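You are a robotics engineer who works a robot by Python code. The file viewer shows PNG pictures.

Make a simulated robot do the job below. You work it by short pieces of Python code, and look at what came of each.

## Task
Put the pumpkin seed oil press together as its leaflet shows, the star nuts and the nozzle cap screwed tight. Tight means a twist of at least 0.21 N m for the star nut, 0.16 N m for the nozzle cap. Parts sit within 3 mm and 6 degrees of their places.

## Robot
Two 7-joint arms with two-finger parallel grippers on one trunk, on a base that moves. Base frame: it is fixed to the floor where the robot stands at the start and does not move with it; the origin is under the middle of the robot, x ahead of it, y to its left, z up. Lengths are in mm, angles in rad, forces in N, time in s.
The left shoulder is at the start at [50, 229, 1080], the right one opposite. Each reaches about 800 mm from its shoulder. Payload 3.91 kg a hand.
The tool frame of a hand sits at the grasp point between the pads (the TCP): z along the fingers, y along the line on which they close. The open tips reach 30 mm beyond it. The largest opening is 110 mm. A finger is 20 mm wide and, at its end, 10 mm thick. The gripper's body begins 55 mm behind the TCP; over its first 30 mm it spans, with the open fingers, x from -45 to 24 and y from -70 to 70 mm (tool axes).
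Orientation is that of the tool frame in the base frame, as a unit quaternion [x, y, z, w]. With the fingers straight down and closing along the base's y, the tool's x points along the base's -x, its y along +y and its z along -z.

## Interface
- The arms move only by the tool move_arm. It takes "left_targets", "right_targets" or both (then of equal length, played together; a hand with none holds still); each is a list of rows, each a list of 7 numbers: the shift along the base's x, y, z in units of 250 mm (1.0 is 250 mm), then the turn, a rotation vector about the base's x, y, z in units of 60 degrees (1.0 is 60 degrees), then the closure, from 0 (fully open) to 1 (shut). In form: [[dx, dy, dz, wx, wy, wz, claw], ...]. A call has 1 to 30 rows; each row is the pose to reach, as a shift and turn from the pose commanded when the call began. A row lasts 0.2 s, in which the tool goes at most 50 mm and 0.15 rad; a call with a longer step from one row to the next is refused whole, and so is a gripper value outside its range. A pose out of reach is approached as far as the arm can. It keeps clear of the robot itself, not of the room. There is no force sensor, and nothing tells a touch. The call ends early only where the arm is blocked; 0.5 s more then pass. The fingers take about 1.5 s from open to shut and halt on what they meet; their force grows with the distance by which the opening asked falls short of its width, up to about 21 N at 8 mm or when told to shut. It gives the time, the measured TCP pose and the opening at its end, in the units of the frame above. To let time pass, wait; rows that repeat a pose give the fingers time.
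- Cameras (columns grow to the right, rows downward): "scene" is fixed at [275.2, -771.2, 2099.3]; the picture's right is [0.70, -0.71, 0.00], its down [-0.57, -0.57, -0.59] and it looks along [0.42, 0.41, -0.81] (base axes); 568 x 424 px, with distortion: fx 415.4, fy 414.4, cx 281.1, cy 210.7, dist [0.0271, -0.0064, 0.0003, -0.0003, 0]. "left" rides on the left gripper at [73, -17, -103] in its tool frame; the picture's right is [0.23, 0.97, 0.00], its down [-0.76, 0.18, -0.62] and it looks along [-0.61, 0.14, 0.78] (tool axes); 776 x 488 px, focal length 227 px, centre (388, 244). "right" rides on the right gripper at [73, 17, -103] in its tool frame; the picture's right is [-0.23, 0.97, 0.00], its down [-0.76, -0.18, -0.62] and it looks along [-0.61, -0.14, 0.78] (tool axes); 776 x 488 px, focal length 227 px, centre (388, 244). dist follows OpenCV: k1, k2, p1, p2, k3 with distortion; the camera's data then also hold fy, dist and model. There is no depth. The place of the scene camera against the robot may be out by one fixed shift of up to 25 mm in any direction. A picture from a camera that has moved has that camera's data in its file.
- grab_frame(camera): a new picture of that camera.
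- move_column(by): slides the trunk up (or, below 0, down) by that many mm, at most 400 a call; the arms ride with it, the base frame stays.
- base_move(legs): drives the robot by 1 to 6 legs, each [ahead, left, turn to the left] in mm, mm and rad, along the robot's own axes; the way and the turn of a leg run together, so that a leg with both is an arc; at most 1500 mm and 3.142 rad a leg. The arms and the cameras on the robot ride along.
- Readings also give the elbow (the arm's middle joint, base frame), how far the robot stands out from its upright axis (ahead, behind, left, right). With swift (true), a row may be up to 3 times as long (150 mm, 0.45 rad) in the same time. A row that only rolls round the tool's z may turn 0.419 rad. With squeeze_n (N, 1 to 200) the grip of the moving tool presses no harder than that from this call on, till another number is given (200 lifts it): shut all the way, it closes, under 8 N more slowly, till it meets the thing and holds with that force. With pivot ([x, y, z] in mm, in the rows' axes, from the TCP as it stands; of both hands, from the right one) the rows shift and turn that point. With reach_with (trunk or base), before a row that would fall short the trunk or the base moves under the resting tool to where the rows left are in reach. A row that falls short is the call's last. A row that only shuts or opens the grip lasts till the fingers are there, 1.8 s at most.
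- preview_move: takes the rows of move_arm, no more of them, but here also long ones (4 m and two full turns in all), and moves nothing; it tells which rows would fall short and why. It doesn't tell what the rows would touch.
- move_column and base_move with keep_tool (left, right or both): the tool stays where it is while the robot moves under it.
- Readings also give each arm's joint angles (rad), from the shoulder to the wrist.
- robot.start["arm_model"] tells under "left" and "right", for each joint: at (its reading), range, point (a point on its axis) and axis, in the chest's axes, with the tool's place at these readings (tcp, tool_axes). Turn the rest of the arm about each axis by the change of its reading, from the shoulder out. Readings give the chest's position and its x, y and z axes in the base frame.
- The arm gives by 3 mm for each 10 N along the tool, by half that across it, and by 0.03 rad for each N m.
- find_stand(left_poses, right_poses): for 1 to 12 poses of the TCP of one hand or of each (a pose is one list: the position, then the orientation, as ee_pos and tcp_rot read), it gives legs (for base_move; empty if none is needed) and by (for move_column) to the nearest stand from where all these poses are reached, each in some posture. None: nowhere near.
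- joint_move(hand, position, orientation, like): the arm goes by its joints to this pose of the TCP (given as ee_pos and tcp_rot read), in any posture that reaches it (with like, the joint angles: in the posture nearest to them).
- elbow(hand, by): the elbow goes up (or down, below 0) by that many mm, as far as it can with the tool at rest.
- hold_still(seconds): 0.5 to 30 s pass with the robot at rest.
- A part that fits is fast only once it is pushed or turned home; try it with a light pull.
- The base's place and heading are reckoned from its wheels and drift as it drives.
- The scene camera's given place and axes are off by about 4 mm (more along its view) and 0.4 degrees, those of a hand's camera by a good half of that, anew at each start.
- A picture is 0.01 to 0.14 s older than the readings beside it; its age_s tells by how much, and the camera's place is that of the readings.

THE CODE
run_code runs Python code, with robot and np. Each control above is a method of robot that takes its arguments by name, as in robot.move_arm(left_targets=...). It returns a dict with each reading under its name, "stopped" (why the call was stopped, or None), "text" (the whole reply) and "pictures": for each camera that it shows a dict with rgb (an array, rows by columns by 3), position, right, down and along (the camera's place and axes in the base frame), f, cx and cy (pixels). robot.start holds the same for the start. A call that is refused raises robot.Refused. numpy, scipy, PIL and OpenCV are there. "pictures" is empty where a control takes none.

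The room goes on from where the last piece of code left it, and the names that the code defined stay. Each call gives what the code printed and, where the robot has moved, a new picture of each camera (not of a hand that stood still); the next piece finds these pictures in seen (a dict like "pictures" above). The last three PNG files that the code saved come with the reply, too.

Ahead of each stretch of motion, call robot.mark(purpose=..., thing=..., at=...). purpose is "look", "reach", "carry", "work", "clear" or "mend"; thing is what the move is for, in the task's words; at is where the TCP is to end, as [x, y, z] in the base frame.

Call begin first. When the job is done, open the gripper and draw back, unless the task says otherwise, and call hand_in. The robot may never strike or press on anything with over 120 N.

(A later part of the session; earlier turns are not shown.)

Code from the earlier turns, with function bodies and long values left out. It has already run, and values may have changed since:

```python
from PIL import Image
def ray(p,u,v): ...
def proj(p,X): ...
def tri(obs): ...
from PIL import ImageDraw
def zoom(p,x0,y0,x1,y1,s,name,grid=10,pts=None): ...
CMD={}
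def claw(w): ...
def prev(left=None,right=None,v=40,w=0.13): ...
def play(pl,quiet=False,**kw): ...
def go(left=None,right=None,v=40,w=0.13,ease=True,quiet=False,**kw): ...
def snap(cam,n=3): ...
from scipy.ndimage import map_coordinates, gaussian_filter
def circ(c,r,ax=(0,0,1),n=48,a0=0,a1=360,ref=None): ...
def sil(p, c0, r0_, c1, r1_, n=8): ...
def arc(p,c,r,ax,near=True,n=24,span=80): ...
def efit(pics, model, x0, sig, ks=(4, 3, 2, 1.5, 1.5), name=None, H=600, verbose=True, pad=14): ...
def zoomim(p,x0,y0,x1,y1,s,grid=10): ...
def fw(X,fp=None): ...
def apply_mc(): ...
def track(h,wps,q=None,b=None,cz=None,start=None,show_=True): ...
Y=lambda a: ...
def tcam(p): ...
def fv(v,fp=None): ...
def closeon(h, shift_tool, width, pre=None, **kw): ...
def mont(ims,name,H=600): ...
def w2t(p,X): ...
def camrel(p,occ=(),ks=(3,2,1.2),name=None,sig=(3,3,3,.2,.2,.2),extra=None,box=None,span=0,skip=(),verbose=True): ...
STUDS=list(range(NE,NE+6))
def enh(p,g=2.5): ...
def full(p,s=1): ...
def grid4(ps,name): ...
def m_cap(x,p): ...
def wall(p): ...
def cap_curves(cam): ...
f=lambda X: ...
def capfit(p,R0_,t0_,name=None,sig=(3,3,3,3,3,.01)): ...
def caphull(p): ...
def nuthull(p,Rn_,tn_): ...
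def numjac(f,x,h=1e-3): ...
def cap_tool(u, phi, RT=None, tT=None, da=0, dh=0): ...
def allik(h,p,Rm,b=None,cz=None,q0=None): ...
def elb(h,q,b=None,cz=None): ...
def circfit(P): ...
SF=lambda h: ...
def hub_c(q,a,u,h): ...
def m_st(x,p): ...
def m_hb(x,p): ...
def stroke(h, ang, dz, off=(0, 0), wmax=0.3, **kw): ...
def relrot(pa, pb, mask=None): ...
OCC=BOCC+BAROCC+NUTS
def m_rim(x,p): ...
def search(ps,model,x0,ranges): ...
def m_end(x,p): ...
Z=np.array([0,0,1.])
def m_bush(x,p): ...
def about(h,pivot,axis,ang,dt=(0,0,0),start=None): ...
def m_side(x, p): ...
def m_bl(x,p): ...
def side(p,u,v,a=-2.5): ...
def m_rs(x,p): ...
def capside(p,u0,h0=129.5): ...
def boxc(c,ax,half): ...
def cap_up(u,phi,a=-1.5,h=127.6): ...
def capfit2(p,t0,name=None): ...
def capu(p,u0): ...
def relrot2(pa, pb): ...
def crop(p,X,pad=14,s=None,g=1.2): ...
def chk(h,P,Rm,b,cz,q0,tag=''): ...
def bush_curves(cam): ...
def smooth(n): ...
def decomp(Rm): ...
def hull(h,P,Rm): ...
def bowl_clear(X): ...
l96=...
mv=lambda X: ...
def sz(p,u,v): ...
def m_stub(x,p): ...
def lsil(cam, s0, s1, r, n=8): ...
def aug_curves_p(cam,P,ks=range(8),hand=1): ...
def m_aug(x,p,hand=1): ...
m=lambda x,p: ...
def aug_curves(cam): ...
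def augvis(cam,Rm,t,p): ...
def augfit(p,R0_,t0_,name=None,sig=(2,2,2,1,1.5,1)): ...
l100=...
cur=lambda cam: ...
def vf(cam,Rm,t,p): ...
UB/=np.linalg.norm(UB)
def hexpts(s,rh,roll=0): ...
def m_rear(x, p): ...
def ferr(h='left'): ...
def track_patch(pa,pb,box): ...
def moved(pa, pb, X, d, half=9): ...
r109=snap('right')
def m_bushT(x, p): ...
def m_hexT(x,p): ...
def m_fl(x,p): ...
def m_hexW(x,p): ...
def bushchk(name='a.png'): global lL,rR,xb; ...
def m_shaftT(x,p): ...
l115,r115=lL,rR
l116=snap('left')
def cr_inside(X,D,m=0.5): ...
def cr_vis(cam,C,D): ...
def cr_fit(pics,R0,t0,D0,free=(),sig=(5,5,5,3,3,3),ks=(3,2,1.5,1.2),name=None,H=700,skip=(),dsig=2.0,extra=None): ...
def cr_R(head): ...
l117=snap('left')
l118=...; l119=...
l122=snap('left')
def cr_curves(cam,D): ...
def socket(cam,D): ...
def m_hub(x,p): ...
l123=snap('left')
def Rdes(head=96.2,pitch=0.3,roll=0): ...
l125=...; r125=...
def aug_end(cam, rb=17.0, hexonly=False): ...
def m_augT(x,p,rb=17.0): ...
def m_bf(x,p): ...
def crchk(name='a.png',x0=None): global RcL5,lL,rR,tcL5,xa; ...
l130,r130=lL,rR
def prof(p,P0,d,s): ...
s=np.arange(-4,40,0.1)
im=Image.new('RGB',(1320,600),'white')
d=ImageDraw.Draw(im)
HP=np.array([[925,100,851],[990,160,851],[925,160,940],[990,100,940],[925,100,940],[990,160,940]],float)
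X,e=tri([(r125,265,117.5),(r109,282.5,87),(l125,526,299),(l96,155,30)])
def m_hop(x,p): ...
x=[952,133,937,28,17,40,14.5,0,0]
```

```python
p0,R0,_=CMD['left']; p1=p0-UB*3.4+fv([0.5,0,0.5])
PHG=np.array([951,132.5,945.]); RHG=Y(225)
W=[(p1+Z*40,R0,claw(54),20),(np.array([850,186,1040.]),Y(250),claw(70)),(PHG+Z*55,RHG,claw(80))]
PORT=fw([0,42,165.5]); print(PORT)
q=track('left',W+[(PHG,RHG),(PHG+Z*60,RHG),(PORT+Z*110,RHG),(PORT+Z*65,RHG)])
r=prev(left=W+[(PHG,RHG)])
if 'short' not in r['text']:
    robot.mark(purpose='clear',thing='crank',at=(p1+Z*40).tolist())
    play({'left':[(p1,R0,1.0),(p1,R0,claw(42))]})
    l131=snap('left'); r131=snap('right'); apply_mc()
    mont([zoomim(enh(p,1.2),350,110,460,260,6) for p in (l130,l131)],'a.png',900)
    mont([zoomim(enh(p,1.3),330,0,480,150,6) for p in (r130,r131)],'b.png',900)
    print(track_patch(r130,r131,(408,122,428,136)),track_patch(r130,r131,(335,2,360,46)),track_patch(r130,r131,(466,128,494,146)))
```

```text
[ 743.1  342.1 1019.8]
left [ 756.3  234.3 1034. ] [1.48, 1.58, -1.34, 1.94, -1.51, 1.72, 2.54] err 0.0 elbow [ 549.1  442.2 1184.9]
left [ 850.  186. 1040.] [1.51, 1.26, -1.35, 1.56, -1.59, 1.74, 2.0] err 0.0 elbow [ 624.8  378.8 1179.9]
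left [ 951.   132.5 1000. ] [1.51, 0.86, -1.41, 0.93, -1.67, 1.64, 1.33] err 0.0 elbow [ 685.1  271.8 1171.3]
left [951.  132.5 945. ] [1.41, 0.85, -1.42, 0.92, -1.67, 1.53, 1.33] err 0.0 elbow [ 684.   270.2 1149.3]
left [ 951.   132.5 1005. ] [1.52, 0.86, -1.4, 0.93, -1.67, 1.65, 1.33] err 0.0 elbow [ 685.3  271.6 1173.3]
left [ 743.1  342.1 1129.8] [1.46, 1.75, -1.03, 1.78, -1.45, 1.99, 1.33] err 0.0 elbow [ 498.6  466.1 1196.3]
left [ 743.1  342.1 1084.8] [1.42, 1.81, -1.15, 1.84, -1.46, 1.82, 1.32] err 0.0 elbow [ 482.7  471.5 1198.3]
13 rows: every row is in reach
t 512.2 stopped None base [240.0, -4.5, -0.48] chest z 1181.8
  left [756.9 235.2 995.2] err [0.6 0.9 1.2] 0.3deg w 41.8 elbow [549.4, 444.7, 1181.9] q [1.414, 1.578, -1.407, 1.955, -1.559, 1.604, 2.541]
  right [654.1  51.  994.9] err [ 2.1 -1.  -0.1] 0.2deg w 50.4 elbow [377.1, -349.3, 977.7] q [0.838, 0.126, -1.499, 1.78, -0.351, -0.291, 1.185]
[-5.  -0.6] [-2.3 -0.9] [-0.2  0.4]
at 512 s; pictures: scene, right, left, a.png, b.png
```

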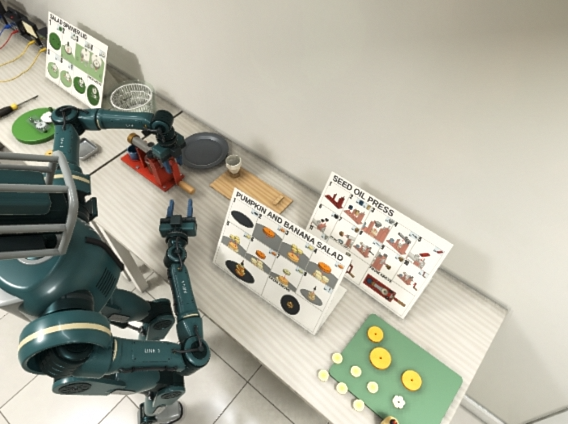

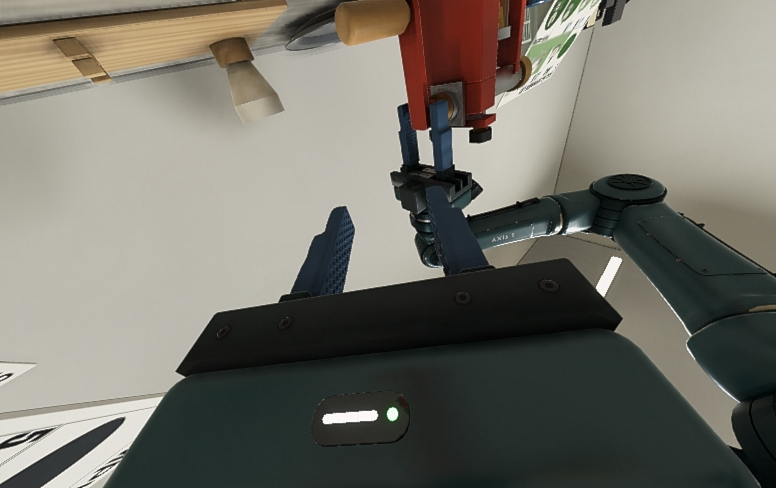

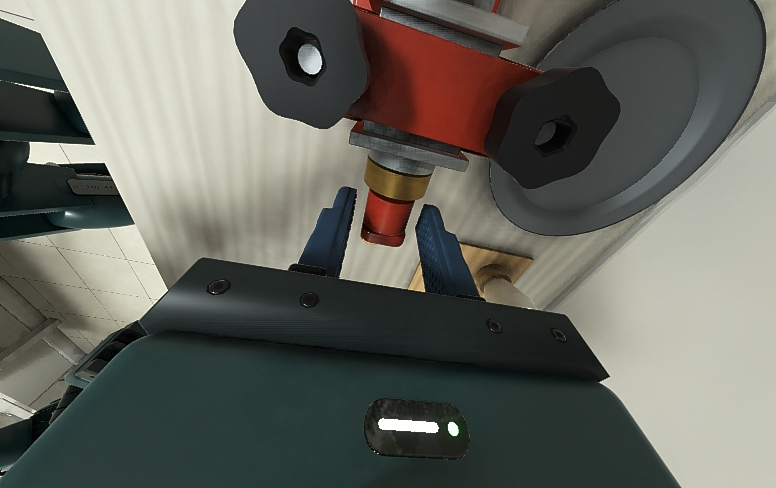

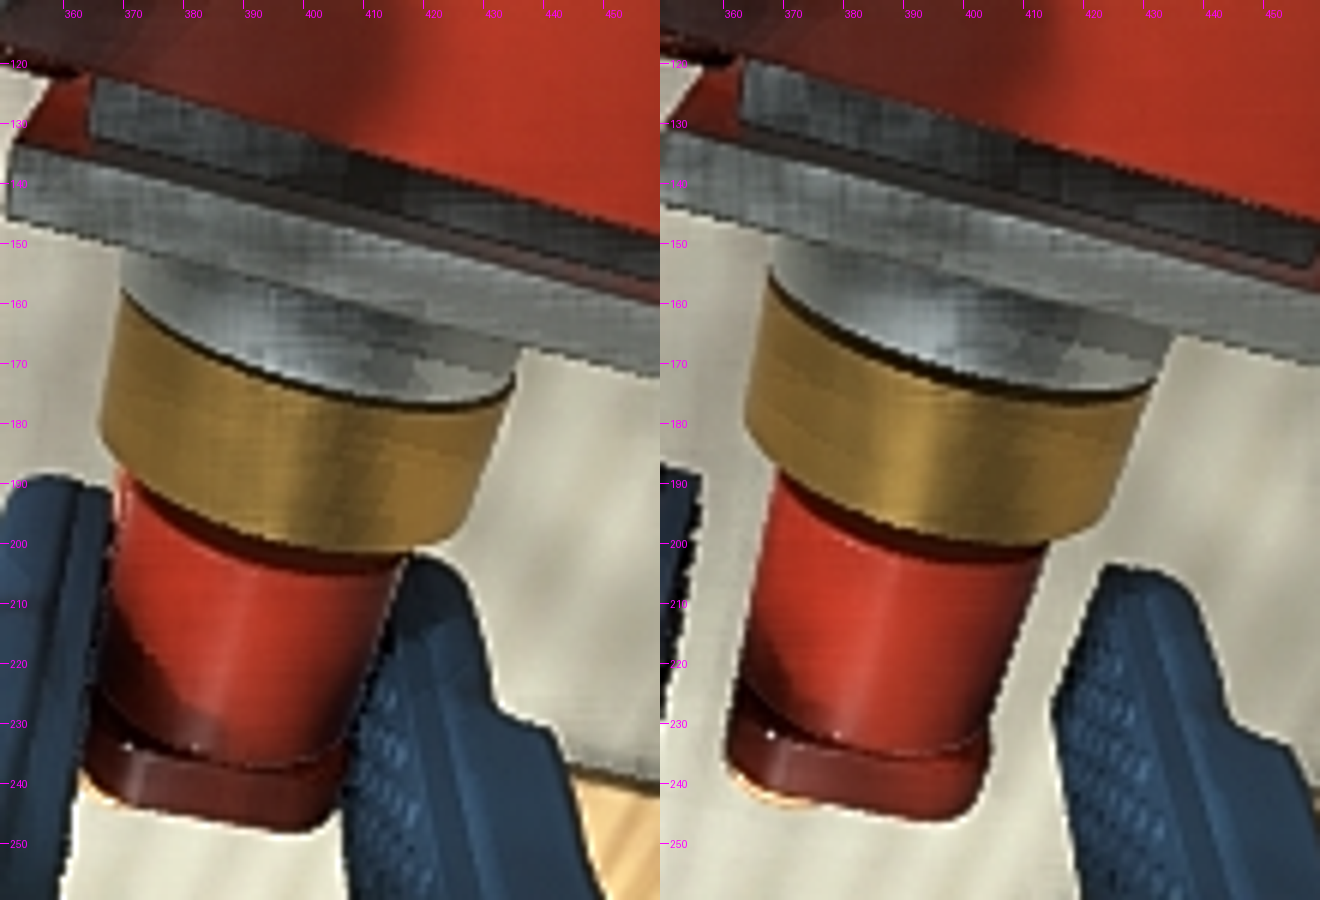

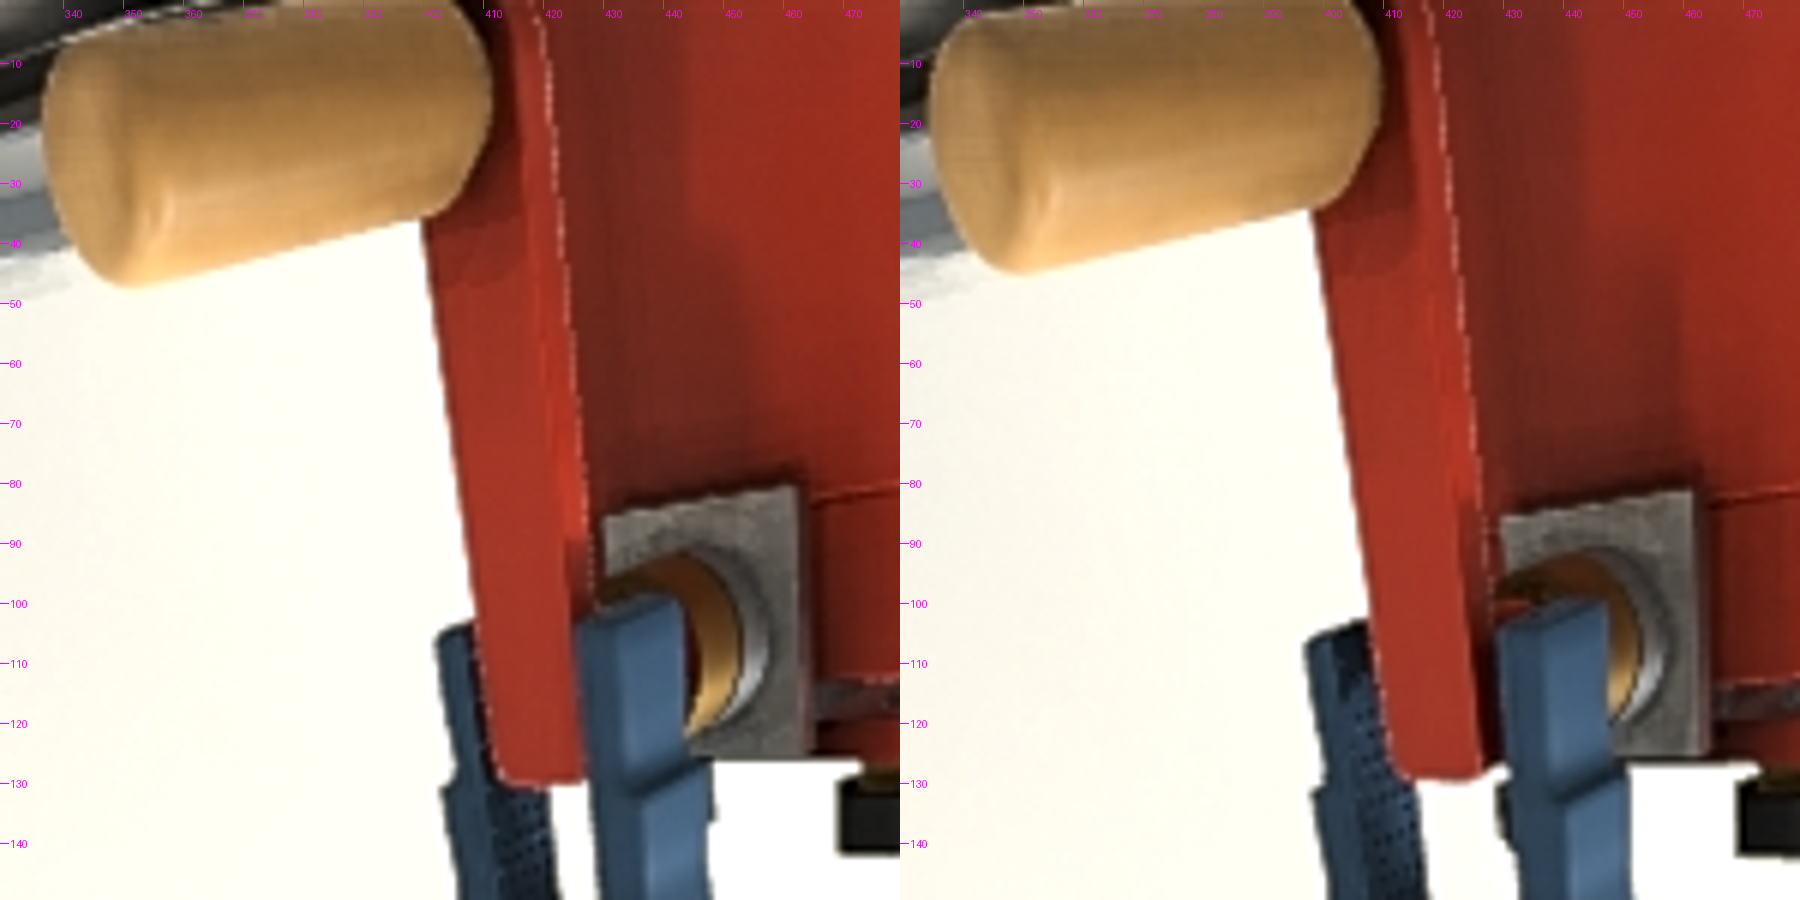

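```python
robot.mark(purpose='reach',thing='hopper',at=(PHG+Z*55).tolist())
go(left=W)
l132=snap('left'); r132=snap('right'); apply_mc()
def m_hop2(x,p):
    cx,cy,zt,tx,ty=x[:5]; rt,ri,hb=x[5:8]; ax=np.array([np.radians(tx),np.radians(ty),1]); ax/=np.linalg.norm(ax); c=np.array([cx,cy,zt])
    if abs(p['position'][2]-zt)<40: return m_hop([cx,cy,zt,rt,hb,40,14.8,tx,ty],p)
    return [circ(c,rt,ax,n=36),circ(c,ri,ax,n=36),arc(p,c-ax*hb,rt,ax,near=True,n=14,span=45),arc(p,c-ax*hb,ri,ax,near=False,n=14,span=60)]
x0=search([l132],m_hop2,[951,132.5,940,0,0,29,27,20],[np.arange(-5,5.1,1),np.arange(-5,5.1,1),np.arange(-4,4.1,2)]); print(x0)
xh2=efit([l132,r132],m_hop2,x0,[4,4,4,2,2,1,1,1],ks=(2,1.5,1.2,1),name='a.png',H=800)
print((xh2[:3]-l132['tp'])@l132['tR'])
zoom(enh(r132,1.3),330,0,540,160,6,'b.png')
```

```text
t 515.0 stopped None base [240.0, -4.5, -0.48] chest z 1181.8
  left [ 951.2  133.2 1000.4] err [0.2 0.7 0.4] 0.3deg w 79.7 elbow [687.1, 273.5, 1163.4] q [1.471, 0.855, -1.335, 0.948, -1.721, 1.665, 1.344]
  right [654.1  51.1 995. ] err [ 2.1 -0.9  0. ] 0.3deg w 50.4 elbow [377.1, -349.3, 977.7] q [0.838, 0.126, -1.499, 1.78, -0.351, -0.291, 1.185]
[950.  133.5 942.    0.    0.   29.   27.   20. ]
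fit [949.33, 133.01, 939.22, 0.12, 0.27, 29.61, 26.98, 20.08] sd [0.07, 0.09, 0.18, 0.36, 0.28, 0.07, 0.07, 0.22] med px [0.12, 0.12] [96, 31]
[-1.7 -1.  61.2]
at 515 s; pictures: scene, right, left, a.png, b.png
```

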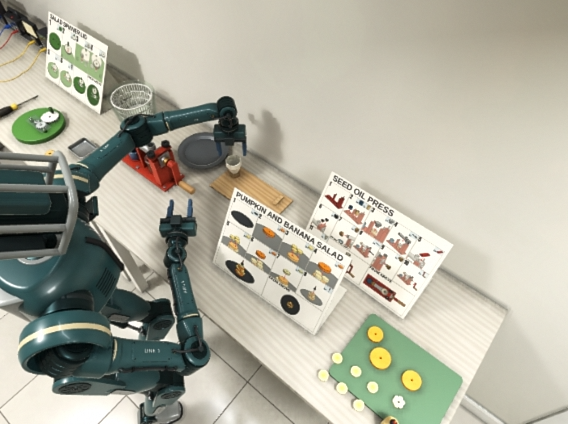

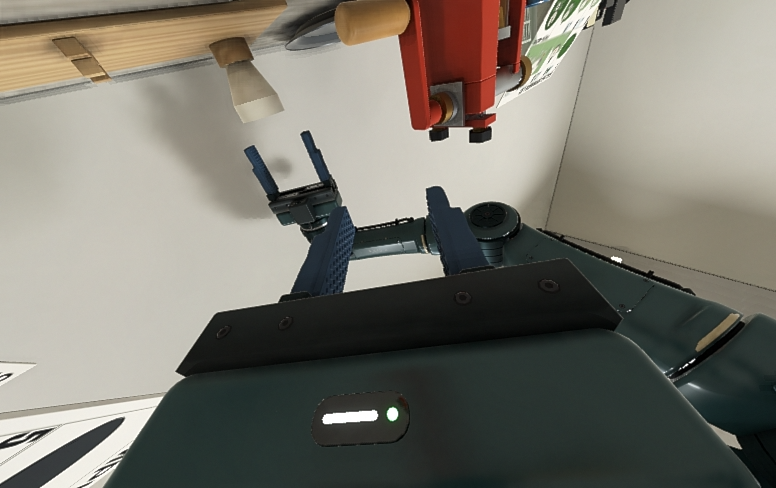

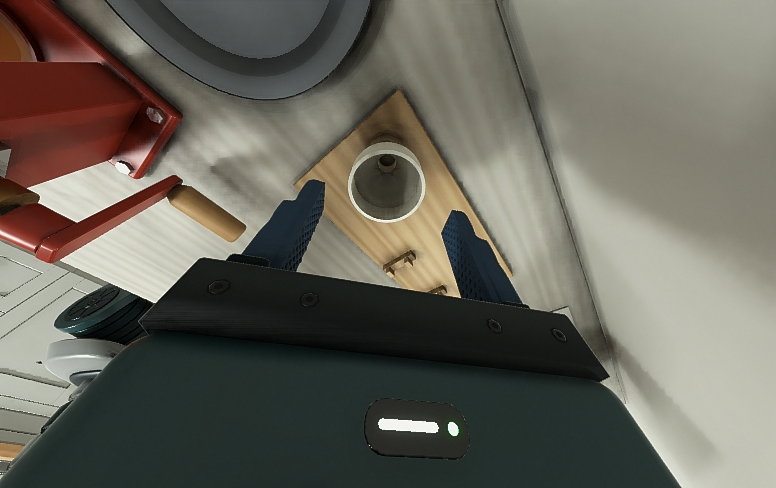

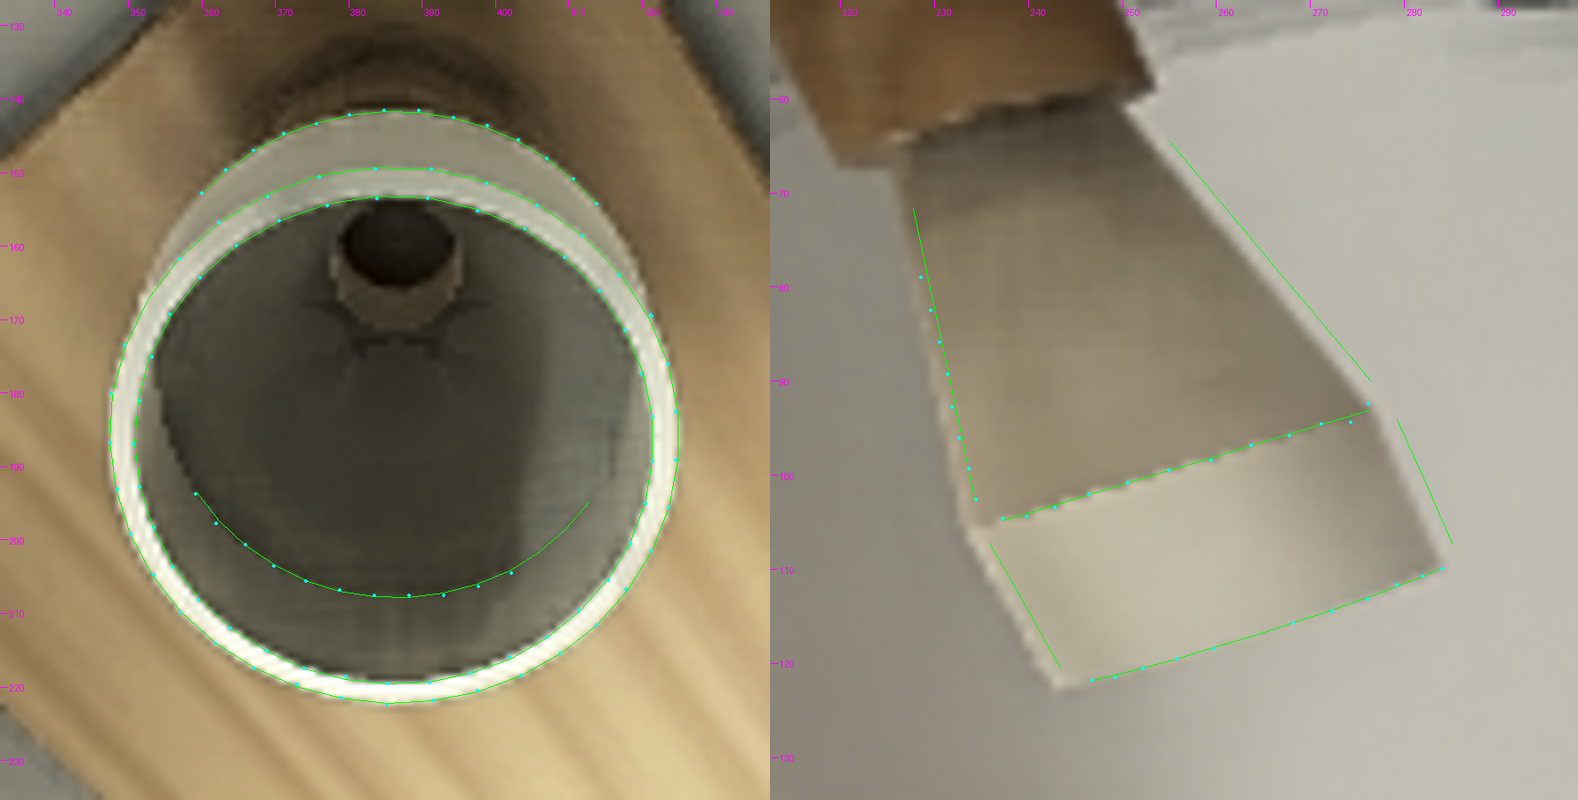

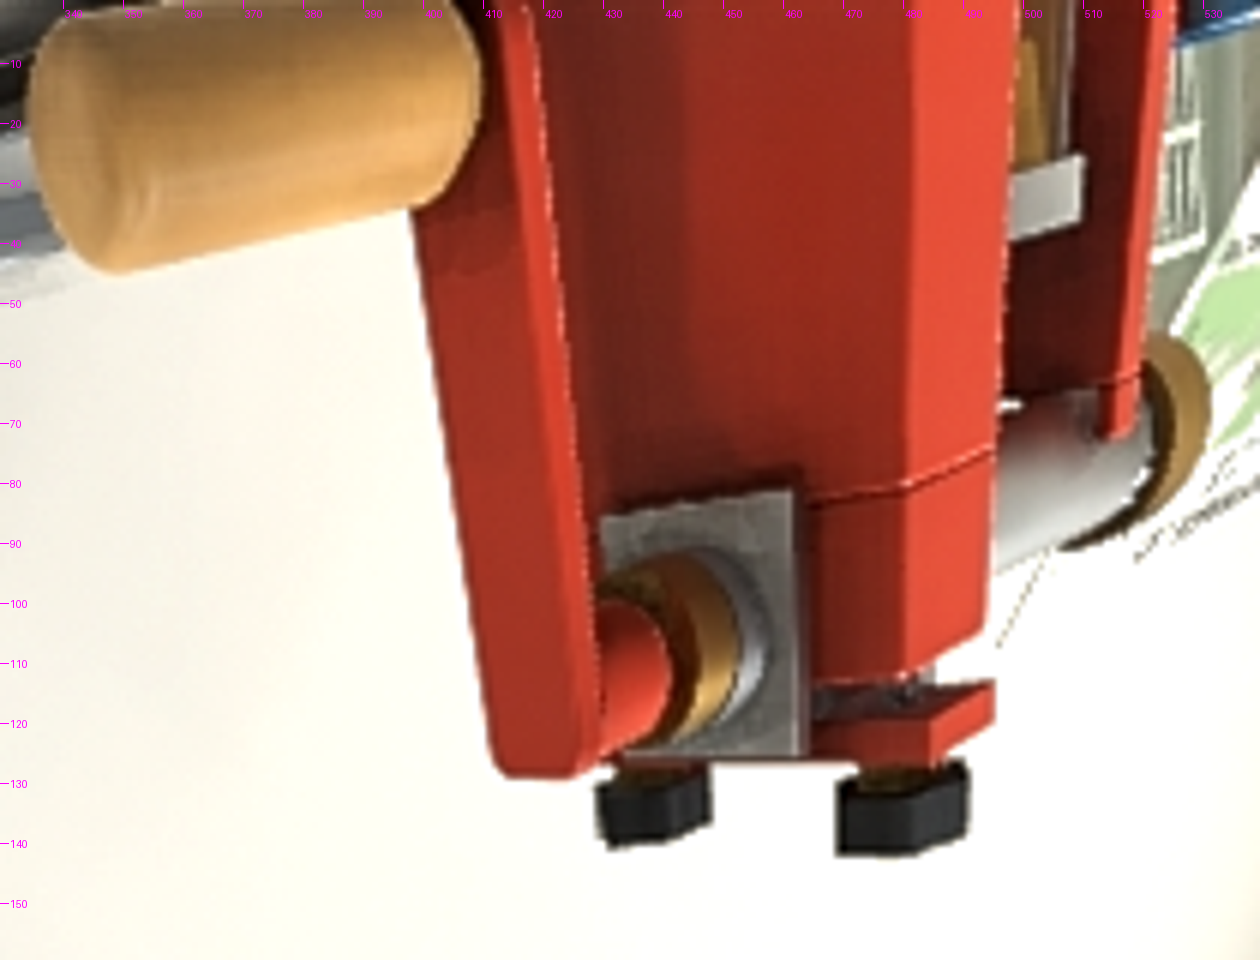

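```python
p0,R0,_=CMD['left']; pg=p0+R0@np.array([-1.7,-1.5,56])
robot.mark(purpose='reach',thing='hopper',at=pg.tolist())
go(left=[(pg,R0,claw(70))],v=24)
l133=snap('left'); r133=snap('right'); apply_mc()
def m_hopT(x,p):
    cx,cy,zt,tx,ty=x[:5]; rt,ri,hb=x[5:8] if len(x)>5 else (29.5,27,20); ax=np.array([np.radians(tx),np.radians(ty),-1]); ax/=np.linalg.norm(ax); c=np.array([cx,cy,zt])
    return [circ(c,rt,ax,n=36),circ(c,ri,ax,n=36),arc(p,c-ax*hb,rt,ax,near=True,n=14,span=45),arc(p,c-ax*hb,ri,ax,near=False,n=14,span=60)]
tl=tcam(l133)
x0=search([tl],m_hopT,[0,0.5,5,0,0],[np.arange(-4,4.1,1),np.arange(-4,4.1,1),np.arange(-4,4.1,2)]); print(x0)
xT=efit([tl],m_hopT,list(x0)+[29.5,27,20],[4,4,4,2,2,.1,.3,.5],ks=(2,1.5,1.2,1),name='a.png',H=800)
```

```text
t 516.8 stopped None base [240.0, -4.5, -0.48] chest z 1177.4
  left [950.4 134.4 944.8] err [1.7 2.  0.8] 0.2deg w 70.4 elbow [686.1, 273.6, 1146.4] q [1.433, 0.859, -1.454, 0.946, -1.653, 1.531, 1.347]
  right [654.2  51.  994.9] err [ 2.2 -1.  -0.1] 0.1deg w 50.4 elbow [381.0, -352.1, 974.4] q [0.853, 0.126, -1.503, 1.791, -0.337, -0.304, 1.189]
[1.  1.5 3.  0.  0. ]
fit [0.93, 1.08, 3.43, 0.03, -0.01, 29.51, 26.96, 19.85] sd [0.27, 0.09, 0.42, 0.31, 0.27, 0.1, 0.11, 0.27] med px [0.11] [83]
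at 517 s; pictures: scene, right, left, a.png
```

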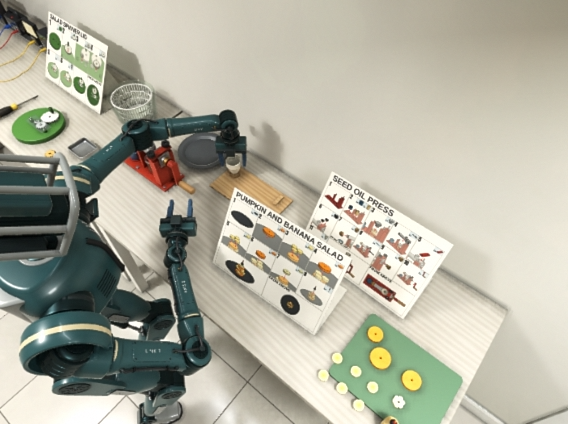

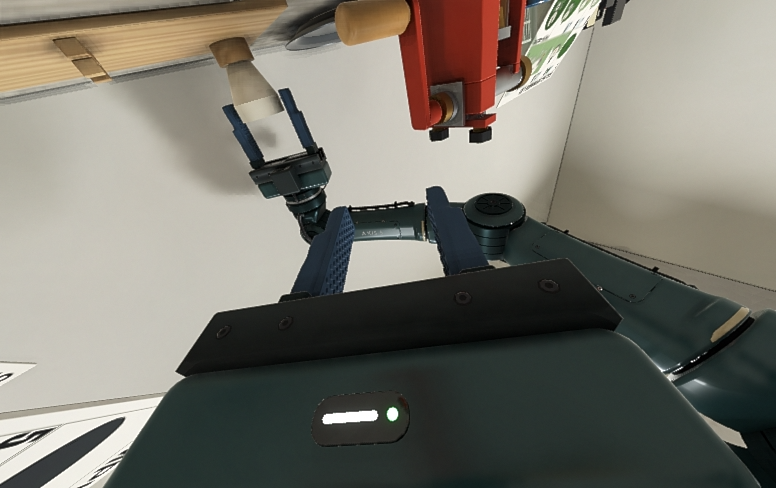

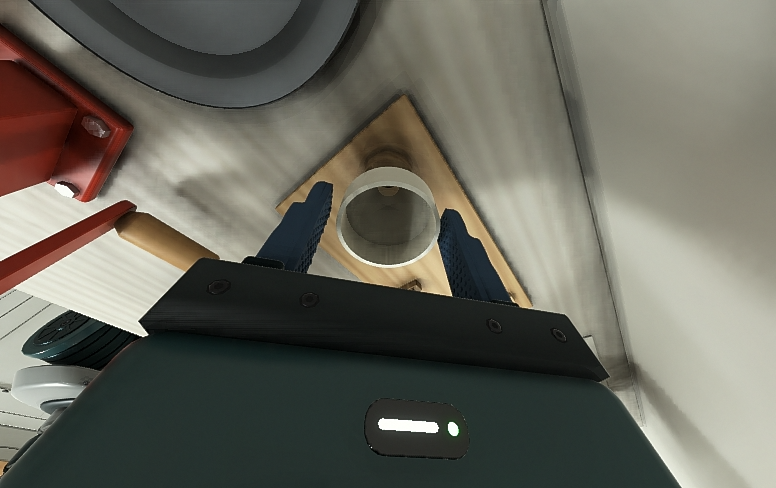

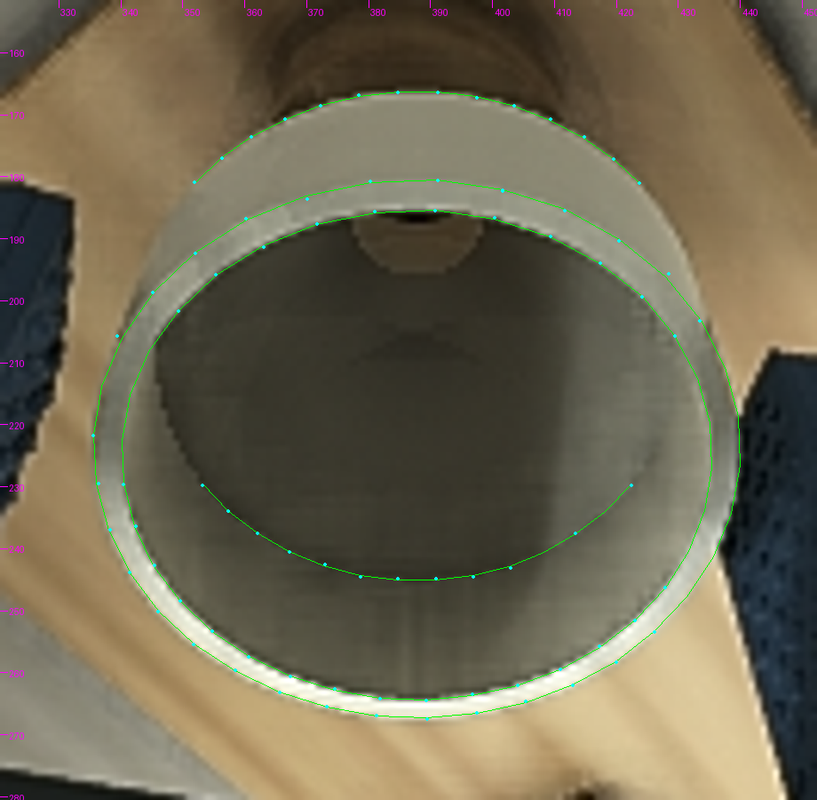

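```python
closeon('left',[0.5,0.4,0],0)
l134=snap('left'); apply_mc(); tl=tcam(l134)
xT=efit([tl],m_hopT,list(xT),[4,4,4,2,2,.1,.3,.5],ks=(3,2,1.5,1.2,1),name='a.png',H=700)
# port from the stored pictures
def m_port(x,p):
    a,u,h,ro,ri=x; c=fw([a,u,h]); return [circ(c,ro,Z,n=24),circ(c,ri,Z,n=24)]
ps=[]
for p in (l119,l122,l123):
    q=camrel(p,occ=OCC,span=2,skip=STUDS); ps.append(q)
xp=efit(ps[1:],m_port,[0,42,165.5,15,12],[3,3,1.0,1,1],ks=(3,2,1.5,1.2),name='b.png')
p0,R0,_=CMD['left']
PP=fw([0,42,0]); PP[2]=1117
WH=[(p0+Z*36,R0,1.0,18),(np.array([880,215,1070.]),R0,1.0),(fw([62,46,269]),R0,1.0),(fw([18,43,269]),R0,1.0),(PP,R0,1.0,15)]
q=track('left',WH); r=prev(left=WH)
```

```text
t 518.1 stopped None base [240.0, -4.5, -0.48] chest z 1177.4
  left [950.9 134.  944.6] err [1.5 1.6 0.6] 0.2deg w 57.4 elbow [684.7, 274.9, 1147.7] q [1.433, 0.855, -1.454, 0.941, -1.653, 1.531, 1.346]
  right [654.2  51.  995. ] err [ 2.2 -1.   0. ] 0.1deg w 50.4 elbow [381.0, -352.1, 974.4] q [0.855, 0.126, -1.503, 1.791, -0.337, -0.304, 1.189]
fit [0.92, 0.61, 3.18, -0.02, -0.26, 29.51, 26.96, 19.71] sd [0.28, 0.11, 0.44, 0.36, 0.31, 0.1, 0.12, 0.29] med px [0.13] [71]
camrel shift [ 1.1 -3.2  0.2] rot [-0.17, 0.09, 0.11] sd [0.83, 1.26, 1.44] med 0.16 n 53
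camrel shift [-0.6 -3.5  1.9] rot [0.09, -0.08, 0.05] sd [0.99, 1.07, 0.7] med 0.13 n 76
camrel shift [-0.8 -3.2  1.1] rot [0.08, -0.08, 0.02] sd [0.83, 0.9, 0.53] med 0.09 n 76
fit [0.65, 42.78, 165.87, 13.48, 13.46] sd [0.13, 0.78, 0.39, 0.1, 0.1] med px [0.16, 0.27] [42, 46]
left [949.4 132.4 980. ] [1.49, 0.87, -1.44, 0.95, -1.65, 1.6, 1.34] err 0.0 elbow [ 684.3  274.3 1163.5]
left [ 880.  215. 1070.] [1.63, 1.22, -1.38, 1.37, -1.6, 1.81, 1.41] err 0.0 elbow [ 632.3  369.7 1188.3]
left [ 804.4  352.2 1123.3] [0.64, 1.6, -0.22, 1.52, -1.57, 1.99, 1.2] err 0.0 elbow [ 545.1  444.3 1191.9]
left [ 760.9  344.9 1123.3] [0.79, 1.85, -0.55, 1.71, -1.34, 1.79, 1.26] err 0.0 elbow [ 493.   461.4 1242.1]
left [ 743.1  342.1 1117. ] [0.83, 1.92, -0.64, 1.8, -1.29, 1.73, 1.28] err 0.0 elbow [ 474.   464.9 1253.2]
15 rows: every row is in reach
at 518 s; pictures: scene, right, left, a.png, b.png
```

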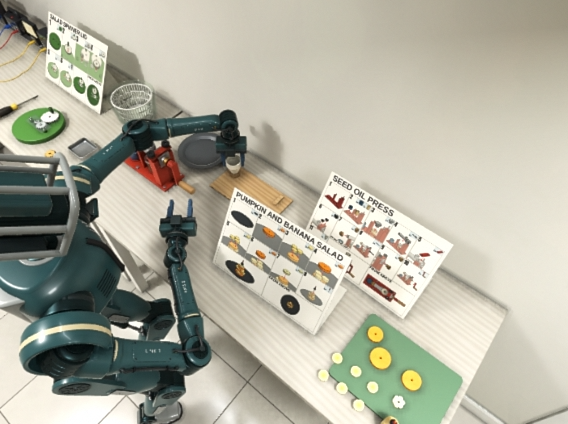

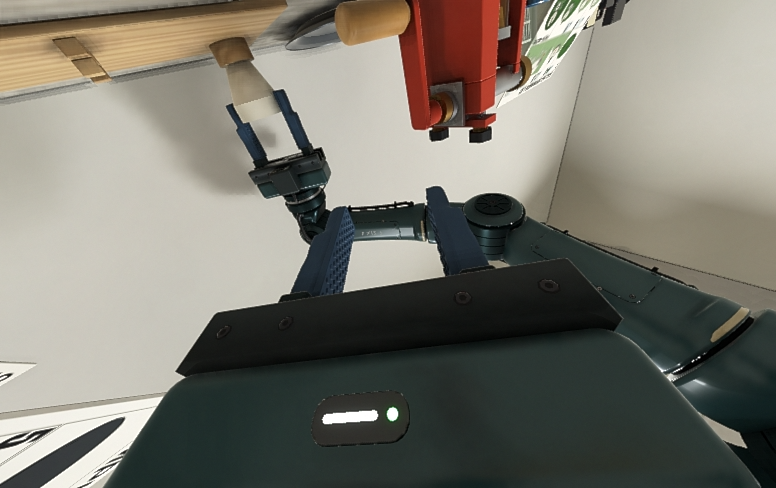

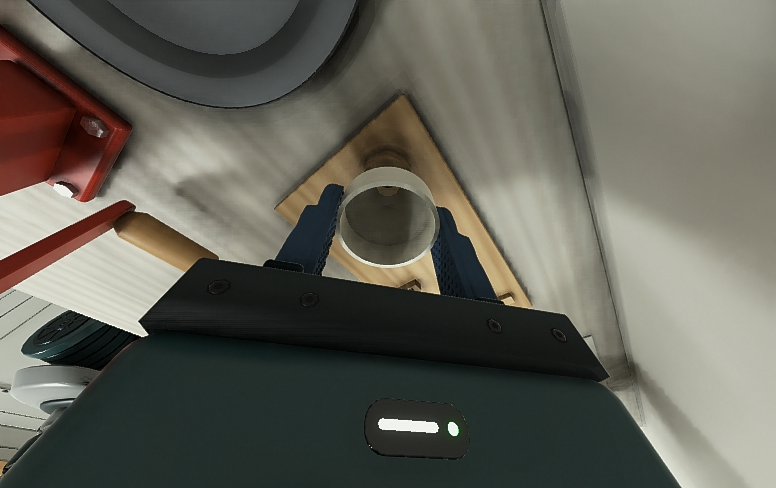

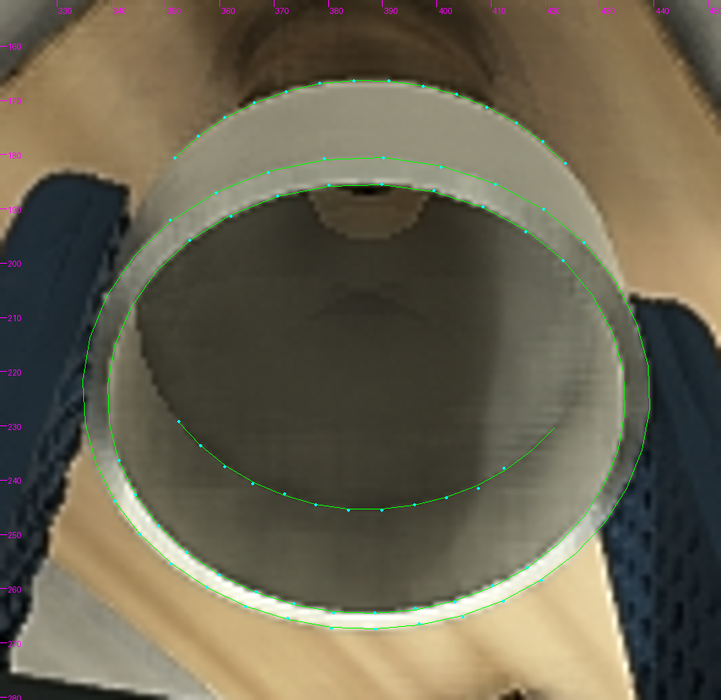

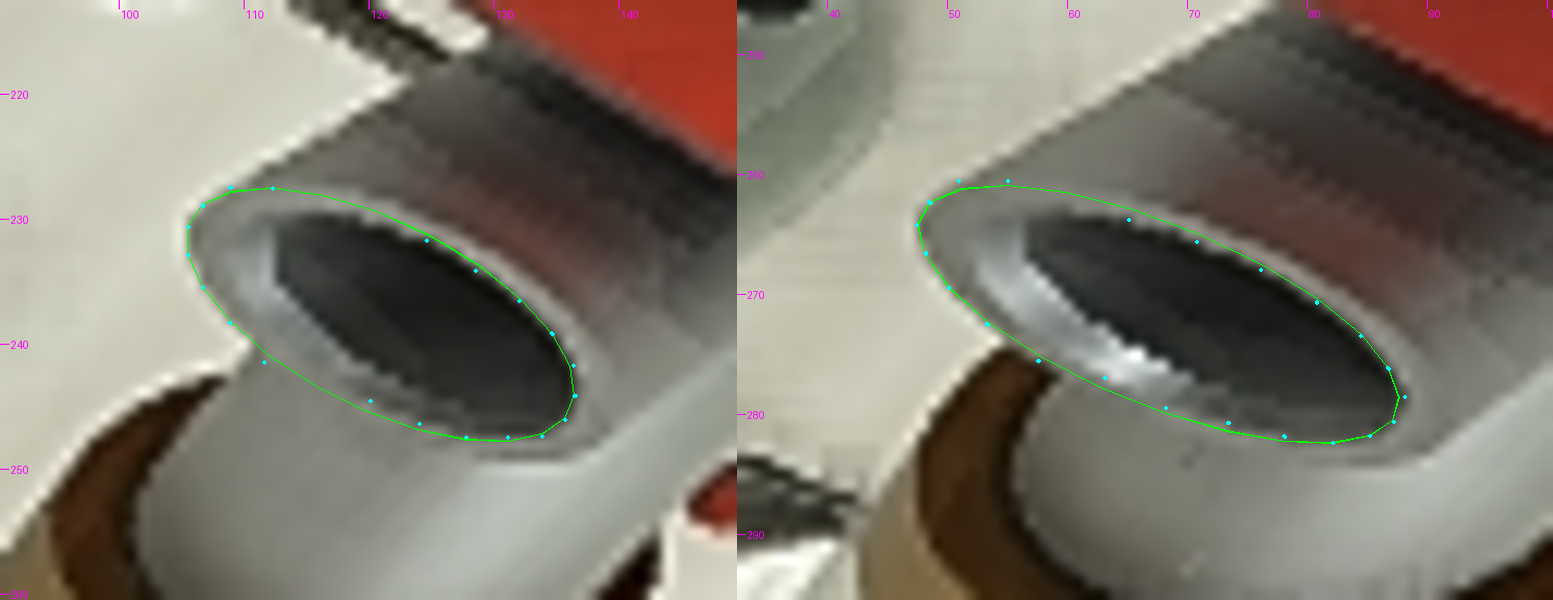

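```python
robot.mark(purpose='carry',thing='hopper',at=PP.tolist())
go(left=WH)
l135=snap('left'); r135=snap('right'); apply_mc(); tl=tcam(l135)
xT=efit([tl],m_hopT,list(xT),[4,4,4,2,2,.1,.3,.5],ks=(3,2,1.5,1.2,1))
zoom(enh(l135,1.3),320,110,460,280,6,'a.png')
zoom(enh(r135,1.2),420,100,530,210,8,'b.png')
```

```text
t 521.6 stopped None base [240.0, -4.5, -0.48] chest z 1183.3
  left [ 745.1  343.6 1117.8] err [2.  1.5 0.8] 0.2deg w 57.4 elbow [498.5, 469.6, 1183.7] q [1.677, 1.751, -1.25, 1.808, -1.487, 1.991, 1.335]
  right [654.1  51.  994.9] err [ 2.1 -1.  -0.1] 0.2deg w 50.4 elbow [377.6, -352.2, 974.1] q [0.836, 0.126, -1.499, 1.78, -0.353, -0.29, 1.185]
fit [0.91, 0.67, 3.21, -0.03, -0.0, 29.51, 26.99, 19.78] sd [0.28, 0.11, 0.45, 0.36, 0.31, 0.1, 0.12, 0.29] med px [0.13] [66]
at 522 s; pictures: scene, left, a.png, b.png
```

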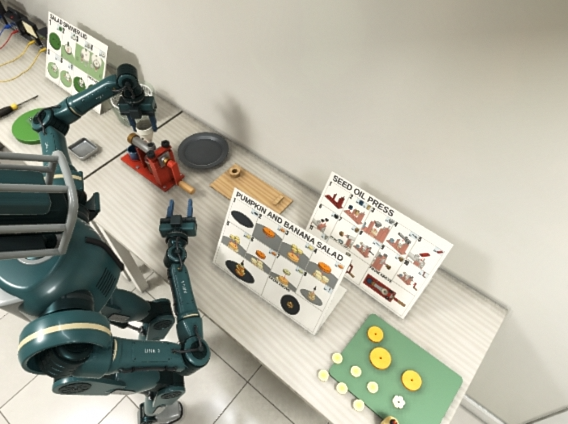

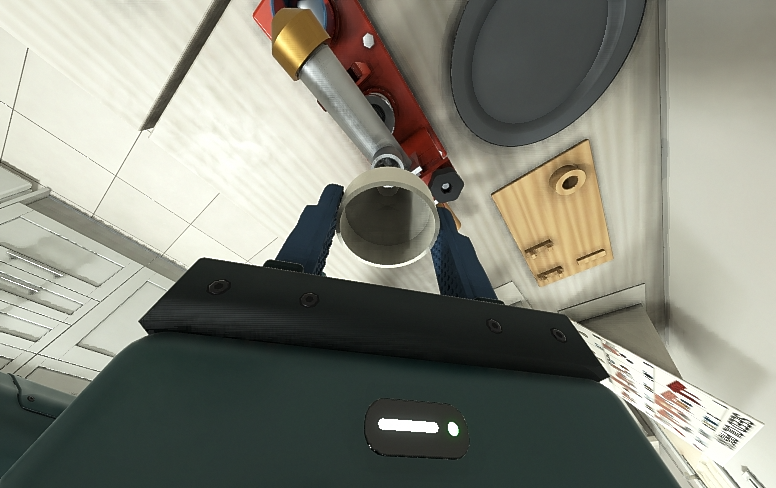

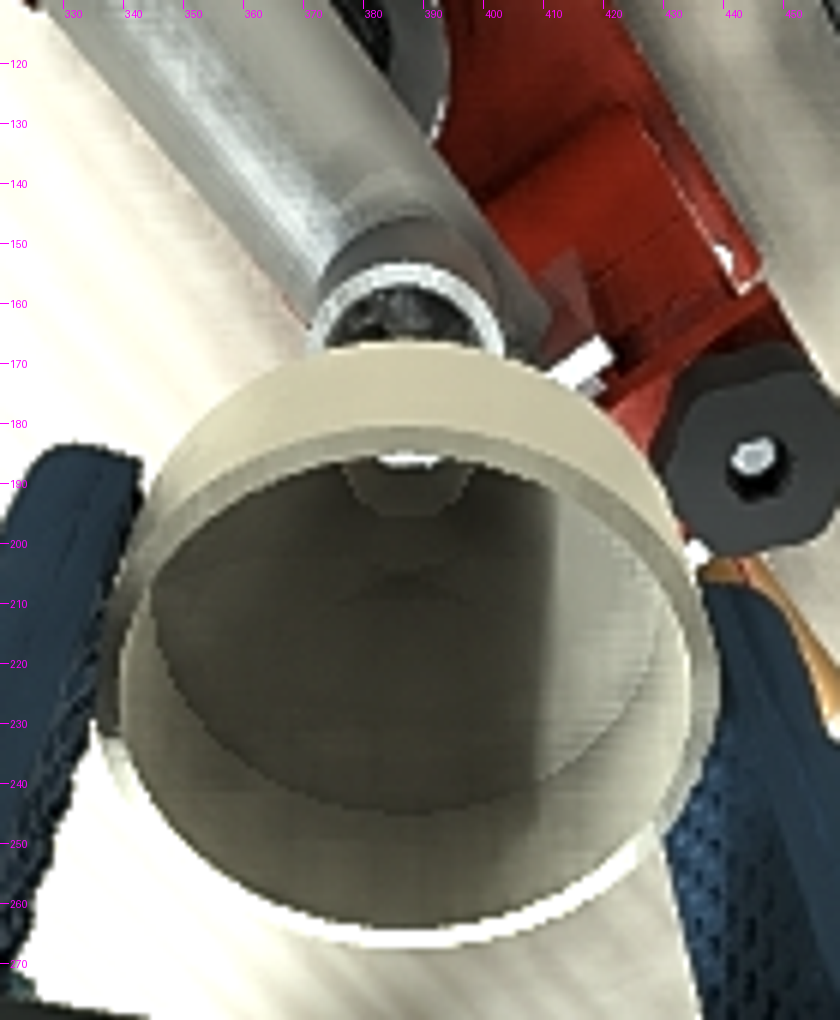

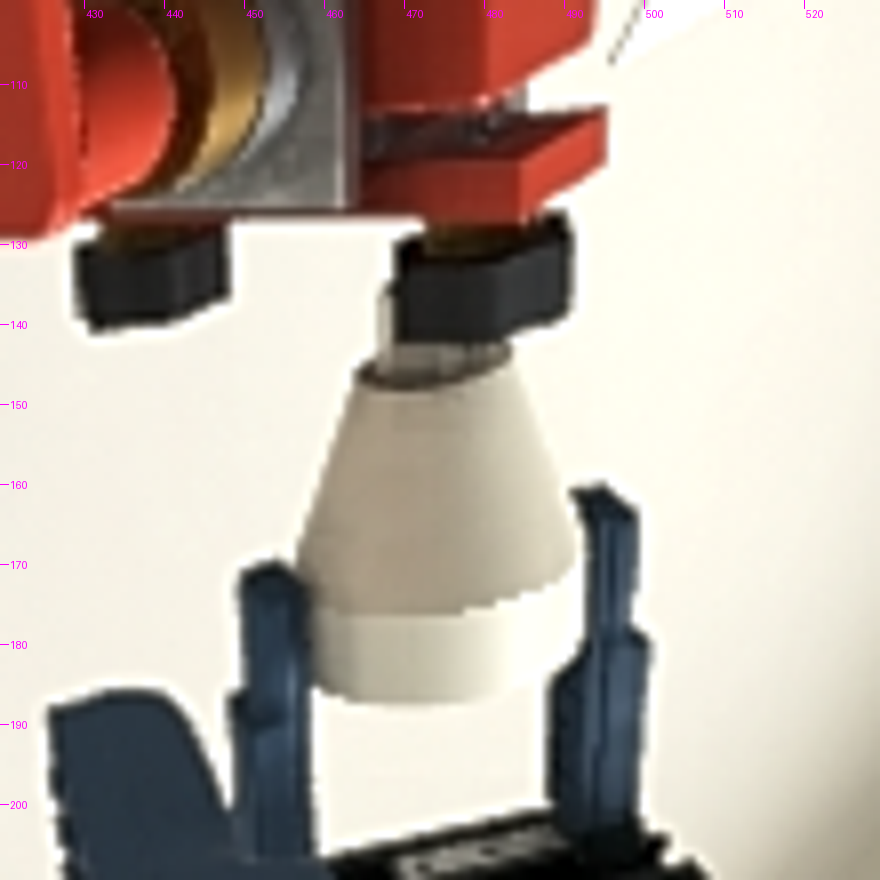

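```python
def m_portT(x,p):
    cx,cy,z,ro,ri=x; c=np.array([cx,cy,z]); ax=np.array([0,0,-1.])
    return [arc(p,c,ro,ax,near=True,n=24,span=85),arc(p,c,ri,ax,near=True,n=20,span=75)]
tl=tcam(l135)
x0=search([tl],m_portT,[1,0.5,97.8,15,11.7],[np.arange(-4,4.1,.5),np.arange(-4,4.1,.5)]); print(x0)
xP=efit([tl],m_portT,x0,[4,4,.2,.5,1],ks=(2,1.5,1.2,1),name='a.png',H=600)
q=camrel(l135,occ=OCC,span=2,skip=STUDS,name='b.png'); 
P=w2t(l135,fw([0,42,165.5])-(q['position']-l135['position'])) if False else (fw([0,42,165.5])-(q['position']-l135['position'])-l135['tp'])@l135['tR']; print('port by frame',P)
def m_hopS(x,p):
    cx,cy,zt,rt,hb,hc,rc,rs,ls=x; c=np.array([cx,cy,zt])
    C=m_hop([cx,cy,zt,rt,hb,hc,rc,0,0],p) if abs(p['position'][2]-zt)<40 else sil(p,c-Z*(hb+hc*.15),rt+(rc-rt)*.15,c-Z*(hb+hc*.9),rt+(rc-rt)*.9,10)+[arc(p,c,rt,Z,near=True,n=12,span=50),arc(p,c-Z*hb,rt,Z,near=True,n=12,span=50),arc(p,c-Z*(hb+hc),rc,Z,near=True,n=10,span=60)]
    return C
c0=l135['tp']+l135['tR']@np.array([1.9,.45,1.8])
xS=efit([r135],m_hopS,list(c0)+[29,20,40,15,10.5,17],[2,2,3,.3,1,3,1,1,1],ks=(3,2,1.5,1.2),name='c.png'); print((xS[:3]-l135['tp'])@l135['tR'])
for v in (135.5,): 
    o,d=ray(r135,467.3,v); t=((xS[:2]-o[:2])@d[:2])/(d[:2]@d[:2]); print('spout end',o+d*t,np.linalg.norm((o+d*t-xS[:3])[:2]))
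```

```text
[ 0.5  0.  97.8 15.  11.7]
fit [-0.07, 0.39, 97.8, 15.03, 12.03] sd [0.25, 0.11, 0.2, 0.18, 0.21] med px [0.1] [44]
camrel shift [-1.4 -1.2 -1. ] rot [0.02, -0.0, -0.02] sd [0.9, 0.91, 0.95] med 0.26 n 60
port by frame [-0.7  0.2 97. ]
fit [746.35, 344.96, 1114.88, 29.06, 20.02, 40.37, 14.33, 10.5, 17.0] sd [0.82, 1.63, 0.97, 0.25, 0.41, 0.49, 0.33, 1.0, 1.0] med px [0.12] [50]
[ 1.8 -0.1  2.9]
spout end [ 754.4  340.8 1038.3] 9.079184028107518
at 522 s; pictures: a.png, b.png, c.png
```

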